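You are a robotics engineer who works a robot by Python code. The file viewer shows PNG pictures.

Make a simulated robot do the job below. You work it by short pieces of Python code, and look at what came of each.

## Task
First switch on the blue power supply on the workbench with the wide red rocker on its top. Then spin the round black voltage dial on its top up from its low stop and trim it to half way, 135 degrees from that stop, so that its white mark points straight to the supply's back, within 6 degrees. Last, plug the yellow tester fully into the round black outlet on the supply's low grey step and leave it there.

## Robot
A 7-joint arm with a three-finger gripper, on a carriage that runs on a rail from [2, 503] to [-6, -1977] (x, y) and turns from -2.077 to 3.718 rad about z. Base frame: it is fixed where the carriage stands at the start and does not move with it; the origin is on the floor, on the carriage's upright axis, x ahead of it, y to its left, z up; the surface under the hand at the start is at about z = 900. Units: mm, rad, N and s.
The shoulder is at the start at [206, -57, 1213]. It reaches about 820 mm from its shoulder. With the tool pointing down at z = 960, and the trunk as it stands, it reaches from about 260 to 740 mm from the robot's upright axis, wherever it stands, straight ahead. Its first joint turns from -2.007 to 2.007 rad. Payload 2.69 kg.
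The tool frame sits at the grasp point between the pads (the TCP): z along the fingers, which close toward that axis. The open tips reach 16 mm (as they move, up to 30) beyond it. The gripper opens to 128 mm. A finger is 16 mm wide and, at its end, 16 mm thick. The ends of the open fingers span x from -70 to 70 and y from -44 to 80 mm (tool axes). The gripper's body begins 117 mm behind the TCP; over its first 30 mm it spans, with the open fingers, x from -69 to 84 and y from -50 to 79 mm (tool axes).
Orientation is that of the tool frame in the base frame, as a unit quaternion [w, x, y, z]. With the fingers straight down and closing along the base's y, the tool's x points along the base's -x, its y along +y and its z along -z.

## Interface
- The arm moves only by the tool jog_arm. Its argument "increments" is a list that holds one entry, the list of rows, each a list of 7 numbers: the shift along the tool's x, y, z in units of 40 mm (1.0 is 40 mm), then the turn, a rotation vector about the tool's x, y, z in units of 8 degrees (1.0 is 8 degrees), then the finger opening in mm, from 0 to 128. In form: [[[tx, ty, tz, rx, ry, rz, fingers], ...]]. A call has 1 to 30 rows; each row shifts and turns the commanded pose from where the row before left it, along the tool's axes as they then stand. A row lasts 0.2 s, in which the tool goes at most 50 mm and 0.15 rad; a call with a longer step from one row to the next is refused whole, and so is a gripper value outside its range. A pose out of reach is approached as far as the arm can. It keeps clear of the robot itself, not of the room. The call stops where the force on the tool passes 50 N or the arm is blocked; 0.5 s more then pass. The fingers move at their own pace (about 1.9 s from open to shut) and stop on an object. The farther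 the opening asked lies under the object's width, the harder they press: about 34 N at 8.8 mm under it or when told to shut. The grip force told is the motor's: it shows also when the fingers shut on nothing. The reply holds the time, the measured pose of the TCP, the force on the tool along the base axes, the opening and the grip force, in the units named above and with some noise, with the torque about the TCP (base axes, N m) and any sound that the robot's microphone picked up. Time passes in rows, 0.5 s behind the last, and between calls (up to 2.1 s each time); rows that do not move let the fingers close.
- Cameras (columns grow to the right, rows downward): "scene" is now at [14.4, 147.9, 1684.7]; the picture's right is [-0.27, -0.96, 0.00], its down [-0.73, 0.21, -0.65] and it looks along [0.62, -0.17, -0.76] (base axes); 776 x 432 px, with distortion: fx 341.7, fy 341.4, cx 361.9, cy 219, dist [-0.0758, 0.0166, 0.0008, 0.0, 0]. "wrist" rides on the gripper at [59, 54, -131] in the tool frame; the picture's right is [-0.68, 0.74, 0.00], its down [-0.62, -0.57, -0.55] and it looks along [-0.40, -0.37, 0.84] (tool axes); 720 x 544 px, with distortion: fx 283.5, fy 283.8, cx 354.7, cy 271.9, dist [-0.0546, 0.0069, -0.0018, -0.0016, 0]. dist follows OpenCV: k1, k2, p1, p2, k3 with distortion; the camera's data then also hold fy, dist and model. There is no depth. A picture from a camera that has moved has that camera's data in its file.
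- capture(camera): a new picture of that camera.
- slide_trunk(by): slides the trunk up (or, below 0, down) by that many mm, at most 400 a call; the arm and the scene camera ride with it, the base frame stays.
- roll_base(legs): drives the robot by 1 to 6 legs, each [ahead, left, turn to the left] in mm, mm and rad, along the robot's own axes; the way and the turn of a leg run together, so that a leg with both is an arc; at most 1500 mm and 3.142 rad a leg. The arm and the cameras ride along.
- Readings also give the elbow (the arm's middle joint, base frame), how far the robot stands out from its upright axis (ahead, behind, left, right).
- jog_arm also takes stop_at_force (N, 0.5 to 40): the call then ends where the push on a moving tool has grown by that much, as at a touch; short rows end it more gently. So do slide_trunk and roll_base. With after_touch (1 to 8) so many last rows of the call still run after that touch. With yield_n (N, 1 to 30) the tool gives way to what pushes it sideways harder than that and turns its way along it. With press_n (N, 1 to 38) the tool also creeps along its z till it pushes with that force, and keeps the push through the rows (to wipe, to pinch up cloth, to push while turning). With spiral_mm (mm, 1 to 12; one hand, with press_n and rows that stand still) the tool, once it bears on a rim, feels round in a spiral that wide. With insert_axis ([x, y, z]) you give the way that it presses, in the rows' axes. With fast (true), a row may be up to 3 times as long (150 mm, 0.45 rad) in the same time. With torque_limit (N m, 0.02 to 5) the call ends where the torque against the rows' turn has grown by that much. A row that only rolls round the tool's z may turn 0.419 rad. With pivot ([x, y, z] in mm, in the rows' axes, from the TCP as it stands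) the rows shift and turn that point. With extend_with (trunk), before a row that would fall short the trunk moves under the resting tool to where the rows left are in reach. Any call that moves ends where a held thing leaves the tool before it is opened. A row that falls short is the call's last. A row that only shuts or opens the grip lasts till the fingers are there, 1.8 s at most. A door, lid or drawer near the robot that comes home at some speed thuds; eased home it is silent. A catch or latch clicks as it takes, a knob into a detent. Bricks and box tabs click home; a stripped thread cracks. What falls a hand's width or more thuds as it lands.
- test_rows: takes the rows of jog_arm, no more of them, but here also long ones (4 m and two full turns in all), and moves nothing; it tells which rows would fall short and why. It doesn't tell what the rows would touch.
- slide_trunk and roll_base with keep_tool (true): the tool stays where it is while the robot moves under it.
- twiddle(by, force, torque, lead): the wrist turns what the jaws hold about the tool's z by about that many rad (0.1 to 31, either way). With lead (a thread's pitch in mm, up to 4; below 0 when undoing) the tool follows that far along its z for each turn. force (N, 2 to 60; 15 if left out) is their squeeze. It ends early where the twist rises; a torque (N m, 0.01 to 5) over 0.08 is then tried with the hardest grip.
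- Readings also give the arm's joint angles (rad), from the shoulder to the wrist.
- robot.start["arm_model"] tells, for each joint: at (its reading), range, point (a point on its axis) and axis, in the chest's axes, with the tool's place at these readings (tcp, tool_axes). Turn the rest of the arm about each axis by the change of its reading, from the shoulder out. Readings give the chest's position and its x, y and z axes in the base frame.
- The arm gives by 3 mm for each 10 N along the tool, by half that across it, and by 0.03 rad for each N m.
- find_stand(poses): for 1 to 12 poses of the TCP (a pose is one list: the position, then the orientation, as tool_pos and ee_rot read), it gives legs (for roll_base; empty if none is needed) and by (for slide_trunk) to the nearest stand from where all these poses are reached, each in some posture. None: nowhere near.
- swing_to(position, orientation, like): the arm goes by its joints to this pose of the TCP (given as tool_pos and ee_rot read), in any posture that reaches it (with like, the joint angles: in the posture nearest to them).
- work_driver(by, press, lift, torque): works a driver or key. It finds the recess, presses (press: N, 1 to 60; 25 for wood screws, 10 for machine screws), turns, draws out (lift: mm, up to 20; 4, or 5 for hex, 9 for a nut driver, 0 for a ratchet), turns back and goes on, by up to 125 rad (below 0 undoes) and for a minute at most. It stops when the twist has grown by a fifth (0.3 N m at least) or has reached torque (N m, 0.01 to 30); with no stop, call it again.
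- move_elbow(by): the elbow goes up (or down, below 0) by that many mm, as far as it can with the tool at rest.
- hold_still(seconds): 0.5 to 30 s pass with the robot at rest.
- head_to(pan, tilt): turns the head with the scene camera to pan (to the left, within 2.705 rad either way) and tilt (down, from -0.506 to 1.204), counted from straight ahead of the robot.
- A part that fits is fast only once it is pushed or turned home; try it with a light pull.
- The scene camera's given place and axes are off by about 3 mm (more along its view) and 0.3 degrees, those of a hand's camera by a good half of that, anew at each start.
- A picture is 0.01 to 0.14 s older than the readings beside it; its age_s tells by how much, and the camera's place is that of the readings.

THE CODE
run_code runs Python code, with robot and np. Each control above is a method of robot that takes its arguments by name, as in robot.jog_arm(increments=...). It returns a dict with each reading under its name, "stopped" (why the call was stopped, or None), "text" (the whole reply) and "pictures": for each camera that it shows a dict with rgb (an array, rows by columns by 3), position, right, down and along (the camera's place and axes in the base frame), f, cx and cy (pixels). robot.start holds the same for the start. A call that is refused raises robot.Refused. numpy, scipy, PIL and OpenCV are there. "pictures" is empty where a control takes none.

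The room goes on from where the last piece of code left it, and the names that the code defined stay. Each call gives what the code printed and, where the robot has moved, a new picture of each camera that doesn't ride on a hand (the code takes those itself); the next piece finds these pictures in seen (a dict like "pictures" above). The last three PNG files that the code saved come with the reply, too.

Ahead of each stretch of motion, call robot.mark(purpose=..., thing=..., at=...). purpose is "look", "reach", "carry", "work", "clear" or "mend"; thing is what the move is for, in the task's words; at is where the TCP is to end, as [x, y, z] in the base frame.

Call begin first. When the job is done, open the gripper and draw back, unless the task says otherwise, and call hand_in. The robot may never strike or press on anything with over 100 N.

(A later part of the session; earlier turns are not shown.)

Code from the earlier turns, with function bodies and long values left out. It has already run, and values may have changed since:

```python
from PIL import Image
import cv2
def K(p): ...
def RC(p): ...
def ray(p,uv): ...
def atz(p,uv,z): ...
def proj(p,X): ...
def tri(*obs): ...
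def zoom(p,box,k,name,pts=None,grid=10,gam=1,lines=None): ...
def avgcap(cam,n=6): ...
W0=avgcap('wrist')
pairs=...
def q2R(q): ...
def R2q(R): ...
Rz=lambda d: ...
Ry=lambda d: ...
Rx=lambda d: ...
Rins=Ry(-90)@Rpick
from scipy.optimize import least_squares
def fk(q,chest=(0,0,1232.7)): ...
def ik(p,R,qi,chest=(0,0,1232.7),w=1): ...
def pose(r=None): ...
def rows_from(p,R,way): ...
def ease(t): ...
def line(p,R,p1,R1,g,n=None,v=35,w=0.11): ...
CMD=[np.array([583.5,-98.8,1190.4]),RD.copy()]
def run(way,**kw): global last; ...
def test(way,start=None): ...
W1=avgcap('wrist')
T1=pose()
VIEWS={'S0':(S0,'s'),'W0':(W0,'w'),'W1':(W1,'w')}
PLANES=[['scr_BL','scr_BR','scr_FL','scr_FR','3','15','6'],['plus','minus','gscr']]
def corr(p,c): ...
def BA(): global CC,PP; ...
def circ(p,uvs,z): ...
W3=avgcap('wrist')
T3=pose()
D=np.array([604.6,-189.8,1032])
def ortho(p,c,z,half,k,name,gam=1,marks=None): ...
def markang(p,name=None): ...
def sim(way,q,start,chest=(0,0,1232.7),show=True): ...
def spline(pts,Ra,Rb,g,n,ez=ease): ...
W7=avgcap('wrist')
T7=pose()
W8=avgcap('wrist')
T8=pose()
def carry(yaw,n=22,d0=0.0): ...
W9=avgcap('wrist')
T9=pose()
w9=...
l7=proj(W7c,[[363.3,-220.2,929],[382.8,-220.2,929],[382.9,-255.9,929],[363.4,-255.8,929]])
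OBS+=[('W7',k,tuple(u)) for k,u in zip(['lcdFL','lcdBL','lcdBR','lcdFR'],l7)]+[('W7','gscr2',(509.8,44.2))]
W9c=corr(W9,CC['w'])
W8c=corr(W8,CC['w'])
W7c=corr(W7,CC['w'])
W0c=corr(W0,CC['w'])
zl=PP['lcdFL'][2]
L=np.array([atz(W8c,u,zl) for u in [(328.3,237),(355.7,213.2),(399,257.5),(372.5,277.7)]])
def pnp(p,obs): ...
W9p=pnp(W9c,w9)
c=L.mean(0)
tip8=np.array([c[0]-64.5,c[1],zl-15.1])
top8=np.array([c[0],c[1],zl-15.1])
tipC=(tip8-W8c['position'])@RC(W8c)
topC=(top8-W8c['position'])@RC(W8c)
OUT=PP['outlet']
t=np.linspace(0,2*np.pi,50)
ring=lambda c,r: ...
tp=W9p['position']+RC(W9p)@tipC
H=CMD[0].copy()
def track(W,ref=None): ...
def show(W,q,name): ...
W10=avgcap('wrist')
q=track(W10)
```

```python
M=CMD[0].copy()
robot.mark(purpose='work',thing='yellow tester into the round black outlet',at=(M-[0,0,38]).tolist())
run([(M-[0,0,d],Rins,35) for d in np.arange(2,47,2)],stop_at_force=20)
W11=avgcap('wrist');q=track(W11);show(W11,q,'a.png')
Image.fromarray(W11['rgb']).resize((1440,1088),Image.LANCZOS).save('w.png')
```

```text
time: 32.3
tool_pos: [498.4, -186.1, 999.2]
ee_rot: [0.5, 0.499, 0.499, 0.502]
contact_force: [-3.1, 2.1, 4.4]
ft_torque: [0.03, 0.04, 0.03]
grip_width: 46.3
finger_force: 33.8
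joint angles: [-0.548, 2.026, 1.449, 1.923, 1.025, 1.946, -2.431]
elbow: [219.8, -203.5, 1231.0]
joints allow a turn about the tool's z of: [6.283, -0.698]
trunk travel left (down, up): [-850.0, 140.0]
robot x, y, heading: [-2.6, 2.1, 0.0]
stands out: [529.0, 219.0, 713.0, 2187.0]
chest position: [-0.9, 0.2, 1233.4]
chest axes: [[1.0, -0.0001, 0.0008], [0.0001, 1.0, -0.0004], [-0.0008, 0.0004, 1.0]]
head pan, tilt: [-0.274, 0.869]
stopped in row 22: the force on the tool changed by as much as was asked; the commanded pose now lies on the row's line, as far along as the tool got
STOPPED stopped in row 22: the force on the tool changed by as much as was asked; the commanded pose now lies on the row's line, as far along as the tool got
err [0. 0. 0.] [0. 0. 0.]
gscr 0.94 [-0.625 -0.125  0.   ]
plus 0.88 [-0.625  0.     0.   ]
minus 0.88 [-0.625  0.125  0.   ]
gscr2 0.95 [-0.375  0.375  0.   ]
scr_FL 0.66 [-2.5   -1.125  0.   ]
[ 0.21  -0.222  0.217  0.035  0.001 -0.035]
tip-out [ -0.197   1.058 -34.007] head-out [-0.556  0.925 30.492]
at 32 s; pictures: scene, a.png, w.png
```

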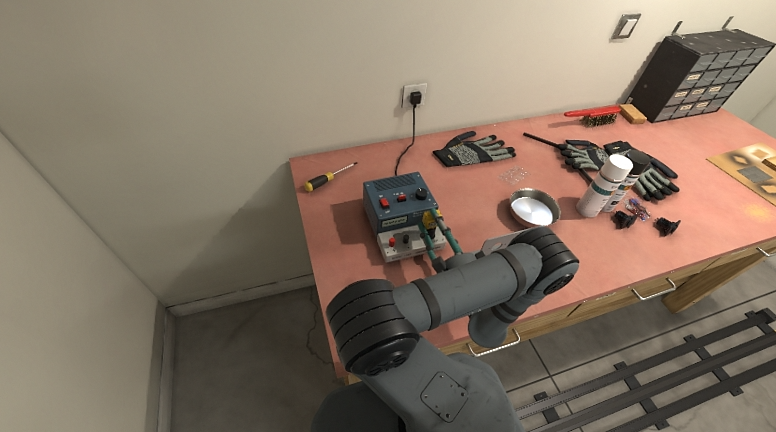

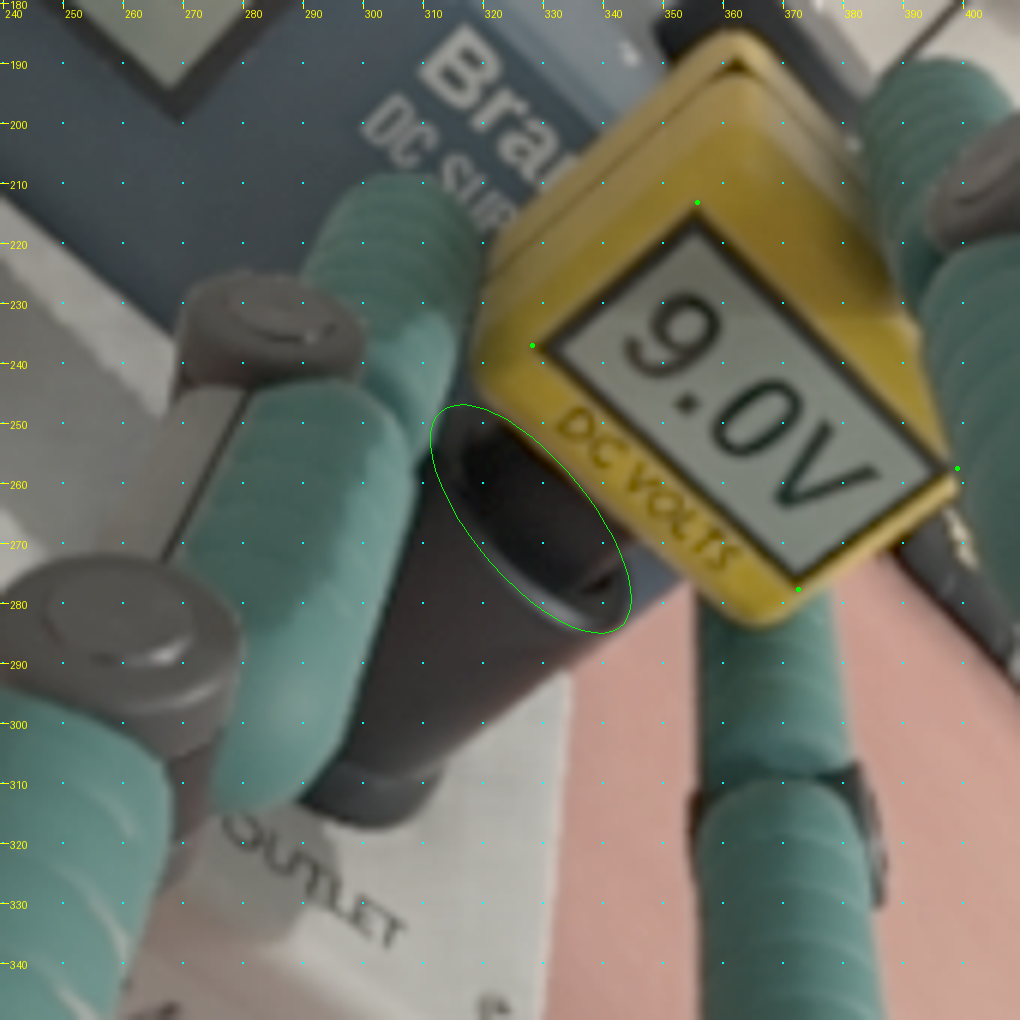

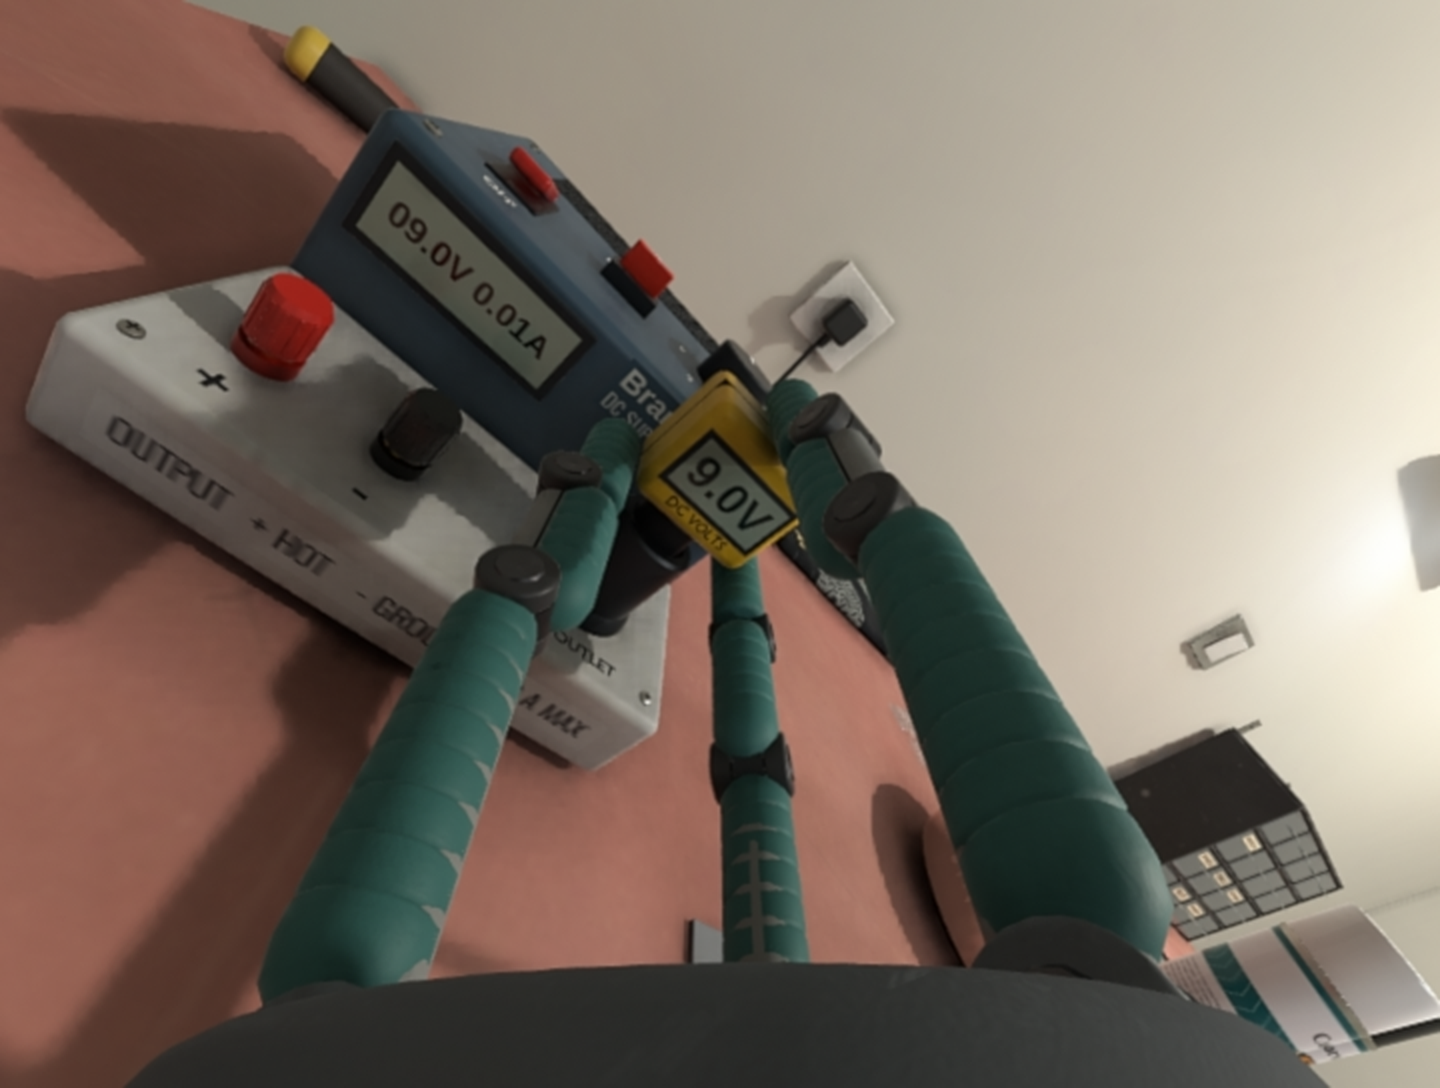

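```python
W3c=corr(W3,CC['w'])
print([(d,proj(W3c,OUT-[0,0,d])[0].round(1)) for d in (0,30,34,38,44)],'seen bottom contact (398,81.3)')
last=robot.jog_arm(increments=[[[0,0,0,0,0,0,35]]*6],press_n=30,insert_axis=[0,-1,0]);print(last['text'])
W12=avgcap('wrist');q=track(W12);show(W12,q,'a.png')
```

```text
[(0, array([405.1,  80.3])), (30, array([398.4,  81.1])), (34, array([397.6,  81.2])), (38, array([396.9,  81.3])), (44, array([395.8,  81.4]))] seen bottom contact (398,81.3)
time: 33.6
tool_pos: [497.3, -186.9, 999.7]
ee_rot: [0.505, 0.493, 0.496, 0.507]
contact_force: [-1.5, 2.9, 29.2]
mean force: [-1.36, 2.95, 23.6]
ft_torque: [0.11, -0.55, 0.08]
grip_width: 46.3
finger_force: 34.1
joint angles: [-0.545, 2.021, 1.47, 1.897, 1.009, 1.967, -2.438]
elbow: [222.4, -209.1, 1227.8]
joints allow a turn about the tool's z of: [6.283, -0.873]
trunk travel left (down, up): [-850.0, 140.0]
robot x, y, heading: [-2.6, 2.1, 0.0]
stands out: [528.0, 219.0, 713.0, 2188.0]
chest position: [-2.5, 1.5, 1232.5]
chest axes: [[1.0, 0.0, 0.0026], [0.0, 1.0, -0.0012], [-0.0026, 0.0012, 1.0]]
head pan, tilt: [-0.274, 0.869]
gscr 0.94 [-0.125 -0.375  0.   ]
plus 0.87 [-0.25 -0.5   0.  ]
minus 0.91 [-0.25  -0.375  0.   ]
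gscr2 0.96 [-0.125 -0.75   0.   ]
scr_FL 0.44 [-0.5  -1.25  0.  ]
[-0.527 -0.399  0.36   0.058 -0.024 -0.051]
tip-out [ -0.161   0.948 -34.172] head-out [-1.674  0.947 30.31 ]
at 34 s; pictures: scene, a.png
```

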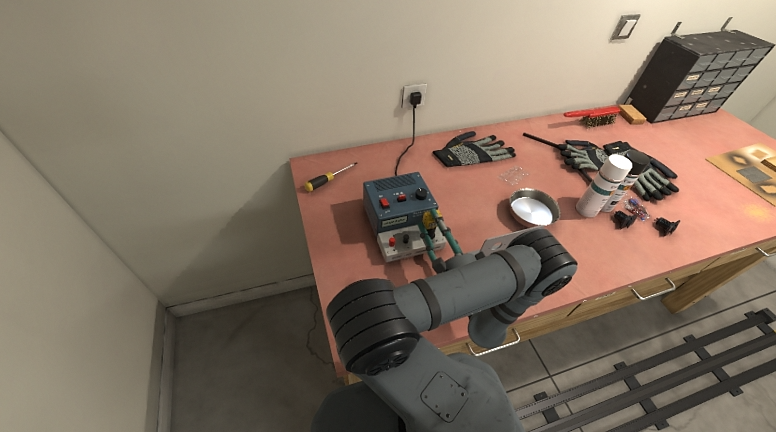

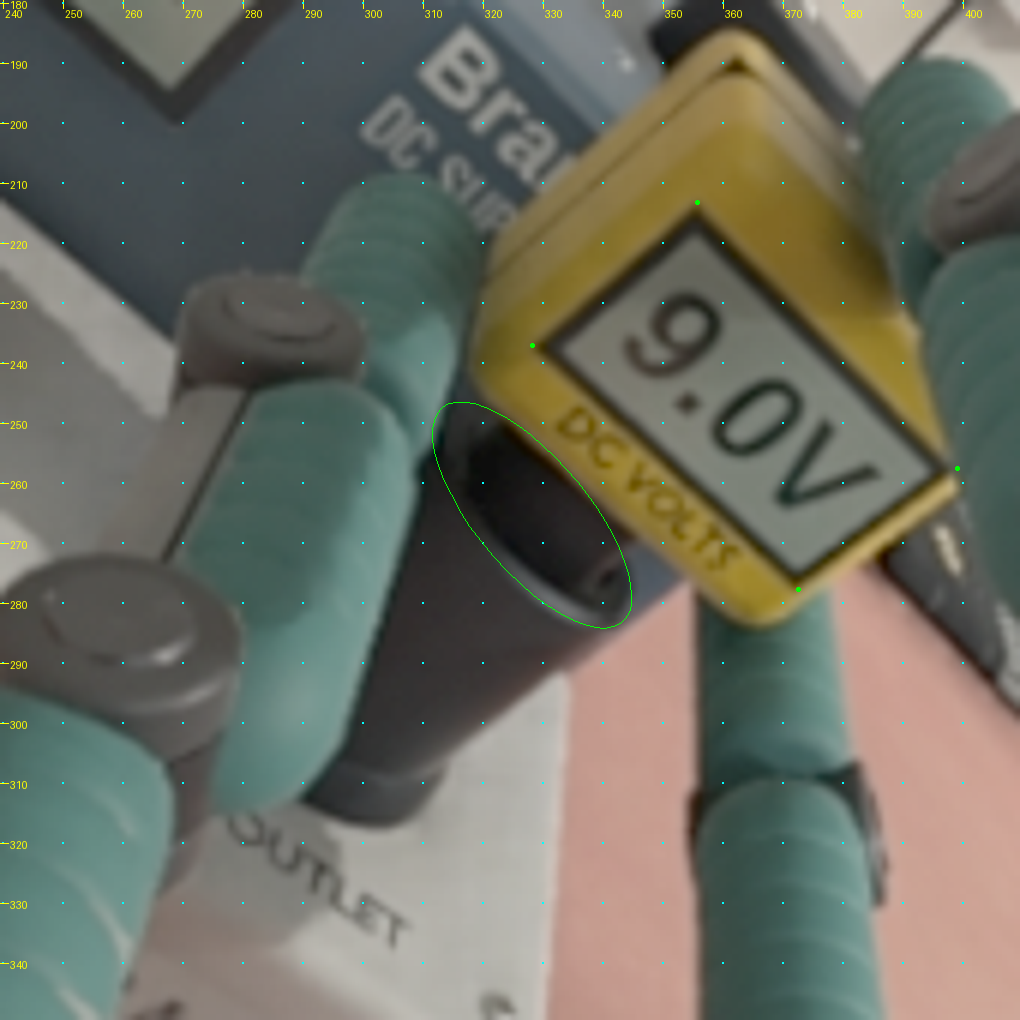

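```python
CMD[:]=np.array([498.,-187,992]),Rins
p=CMD[0].copy()
way=spline([p,p+[-2,0,20],p+[-20,0,62],p+[-50,0,105]],Rins,Rins,70,7)
r=test(way)
if 'every row' in r['text']:
    robot.mark(purpose='clear',thing='yellow tester',at=way[-1][0].tolist())
    run([(p,Rins,70)]+way)
    S13=avgcap('scene');W13=avgcap('wrist')
    Image.fromarray(W13['rgb']).resize((1440,1088),Image.LANCZOS).save('w.png')
    zoom(S13,(350,160,460,270),9,'a.png',pts=[v[0] for k,v in pairs.items() if 'scr' in k or k in('plus','minus')])
    ortho(corr(W13,CC['w']),D,1020,30,10,'b.png');
```

```text
every row is in reach
time: 36.1
tool_pos: [448.8, -187.2, 1095.1]
ee_rot: [0.499, 0.5, 0.502, 0.499]
contact_force: [-0.3, 0.3, -0.3]
ft_torque: [-0.02, -0.01, -0.02]
grip_width: 70.4
finger_force: 0.0
joint angles: [-0.422, 2.126, 1.107, 2.264, 0.845, 1.862, -2.389]
elbow: [165.6, -207.2, 1328.0]
joints allow a turn about the tool's z of: [5.585, -0.698]
trunk travel left (down, up): [-850.0, 140.0]
robot x, y, heading: [-2.6, 2.1, 0.0]
stands out: [478.0, 219.0, 713.0, 2188.0]
chest position: [-0.5, 0.6, 1234.0]
chest axes: [[1.0, 0.0, 0.0002], [0.0, 1.0, -0.0002], [-0.0002, 0.0002, 1.0]]
head pan, tilt: [-0.274, 0.869]
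err [ 0.8 -0.2 -1.9] [-0.11  0.23  0.11]
at 36 s; pictures: scene, w.png, a.png, b.png
```

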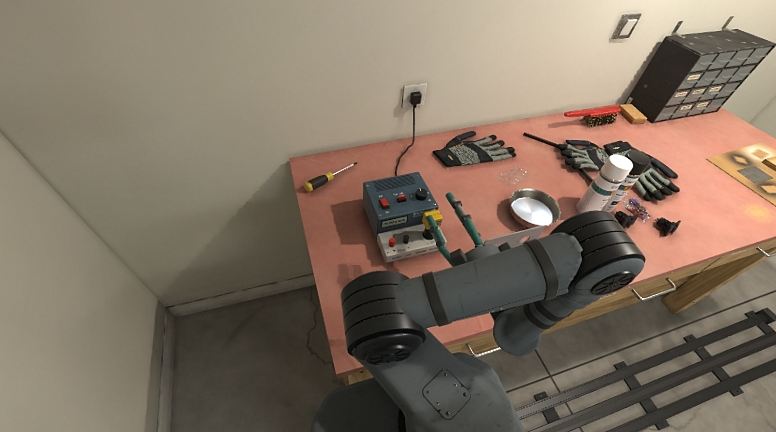

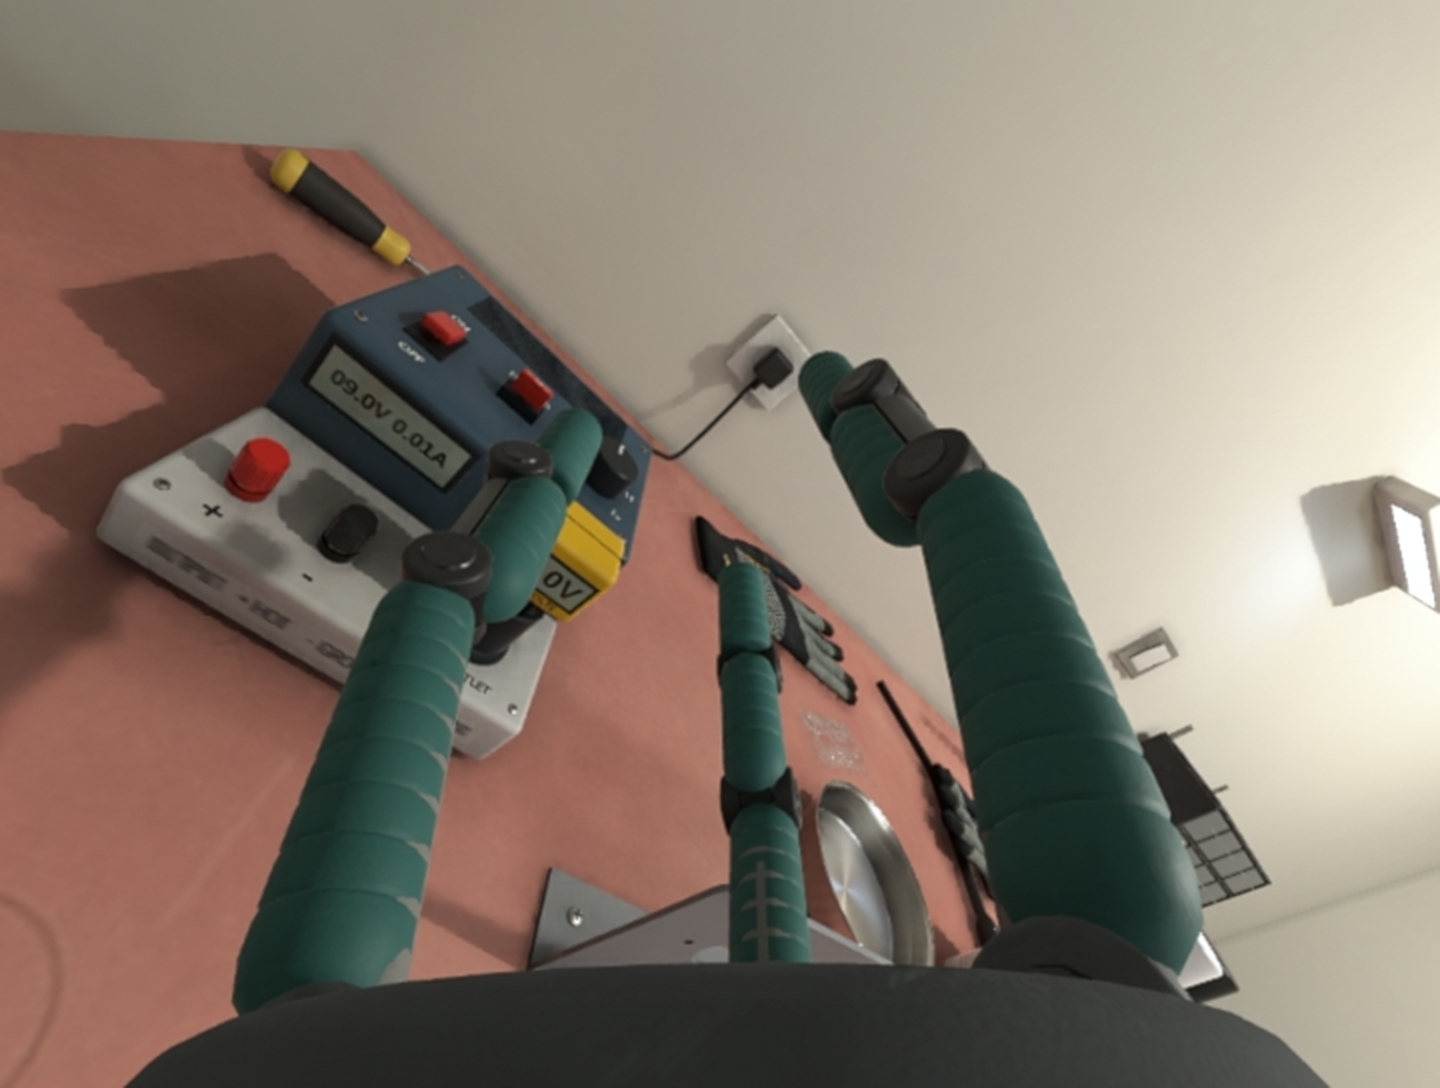

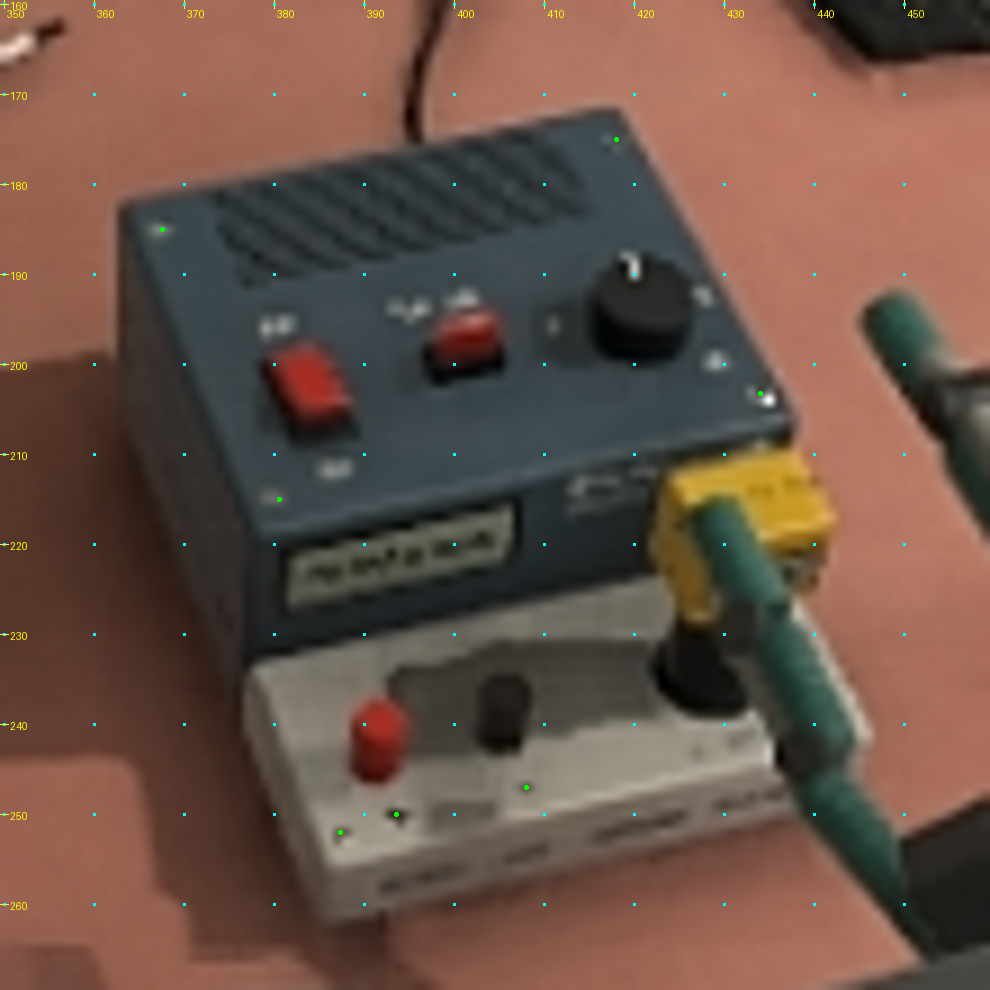

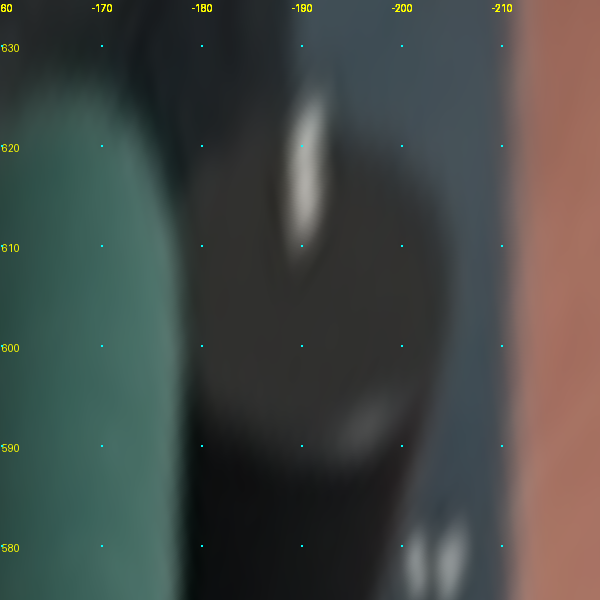

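```python
q11=track(W11);q13=track(W13)
LC=(L-W8c['position'])@RC(W8c);Lw=q11['position']+LC@RC(q11).T
zoom(W13,(235,240,325,340),10,'a.png',gam=.7,lines=[proj(q13,np.r_[Lw,Lw[:1]]),proj(q13,ring(OUT,14.7))])
```

```text
gscr 0.94 [-0.625 -0.125  0.   ]
plus 0.88 [-0.625  0.     0.   ]
minus 0.88 [-0.625  0.125  0.   ]
gscr2 0.95 [-0.375  0.375  0.   ]
scr_FL 0.66 [-2.5   -1.125  0.   ]
[ 0.21  -0.222  0.217  0.035  0.001 -0.035]
tip-out [ -0.197   1.058 -34.007] head-out [-0.556  0.925 30.492]
gscr 0.91 [0.5   0.125 0.   ]
plus 0.92 [0.5 0.  0. ]
minus 0.87 [0.5 0.  0. ]
gscr2 0.97 [ 0.75  -0.375  0.   ]
scr_FL 0.94 [0.75  0.125 0.   ]
[-0.31   0.271  0.071 -0.002 -0.014 -0.001]
tip-out [-50.13    1.029  61.008] head-out [-49.995   1.085 125.508]
at 36 s; pictures: a.png
```

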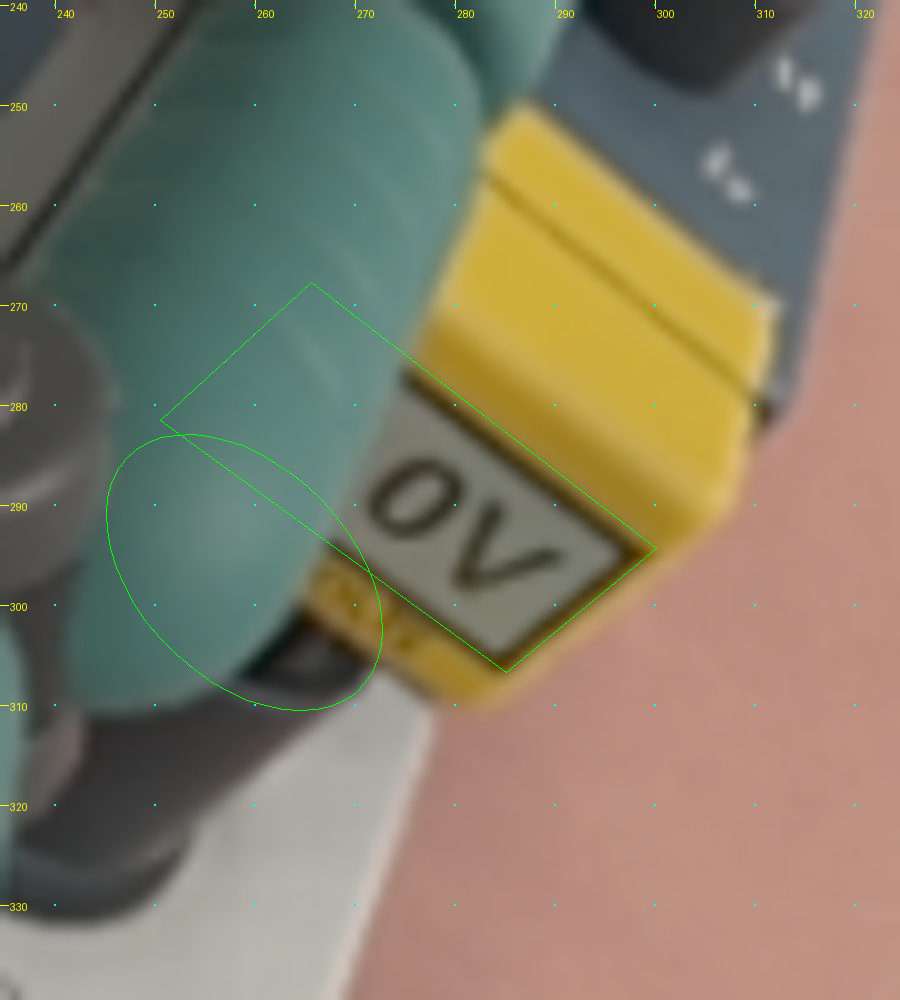

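Request:
hand_in()

```text
Handed in.
```

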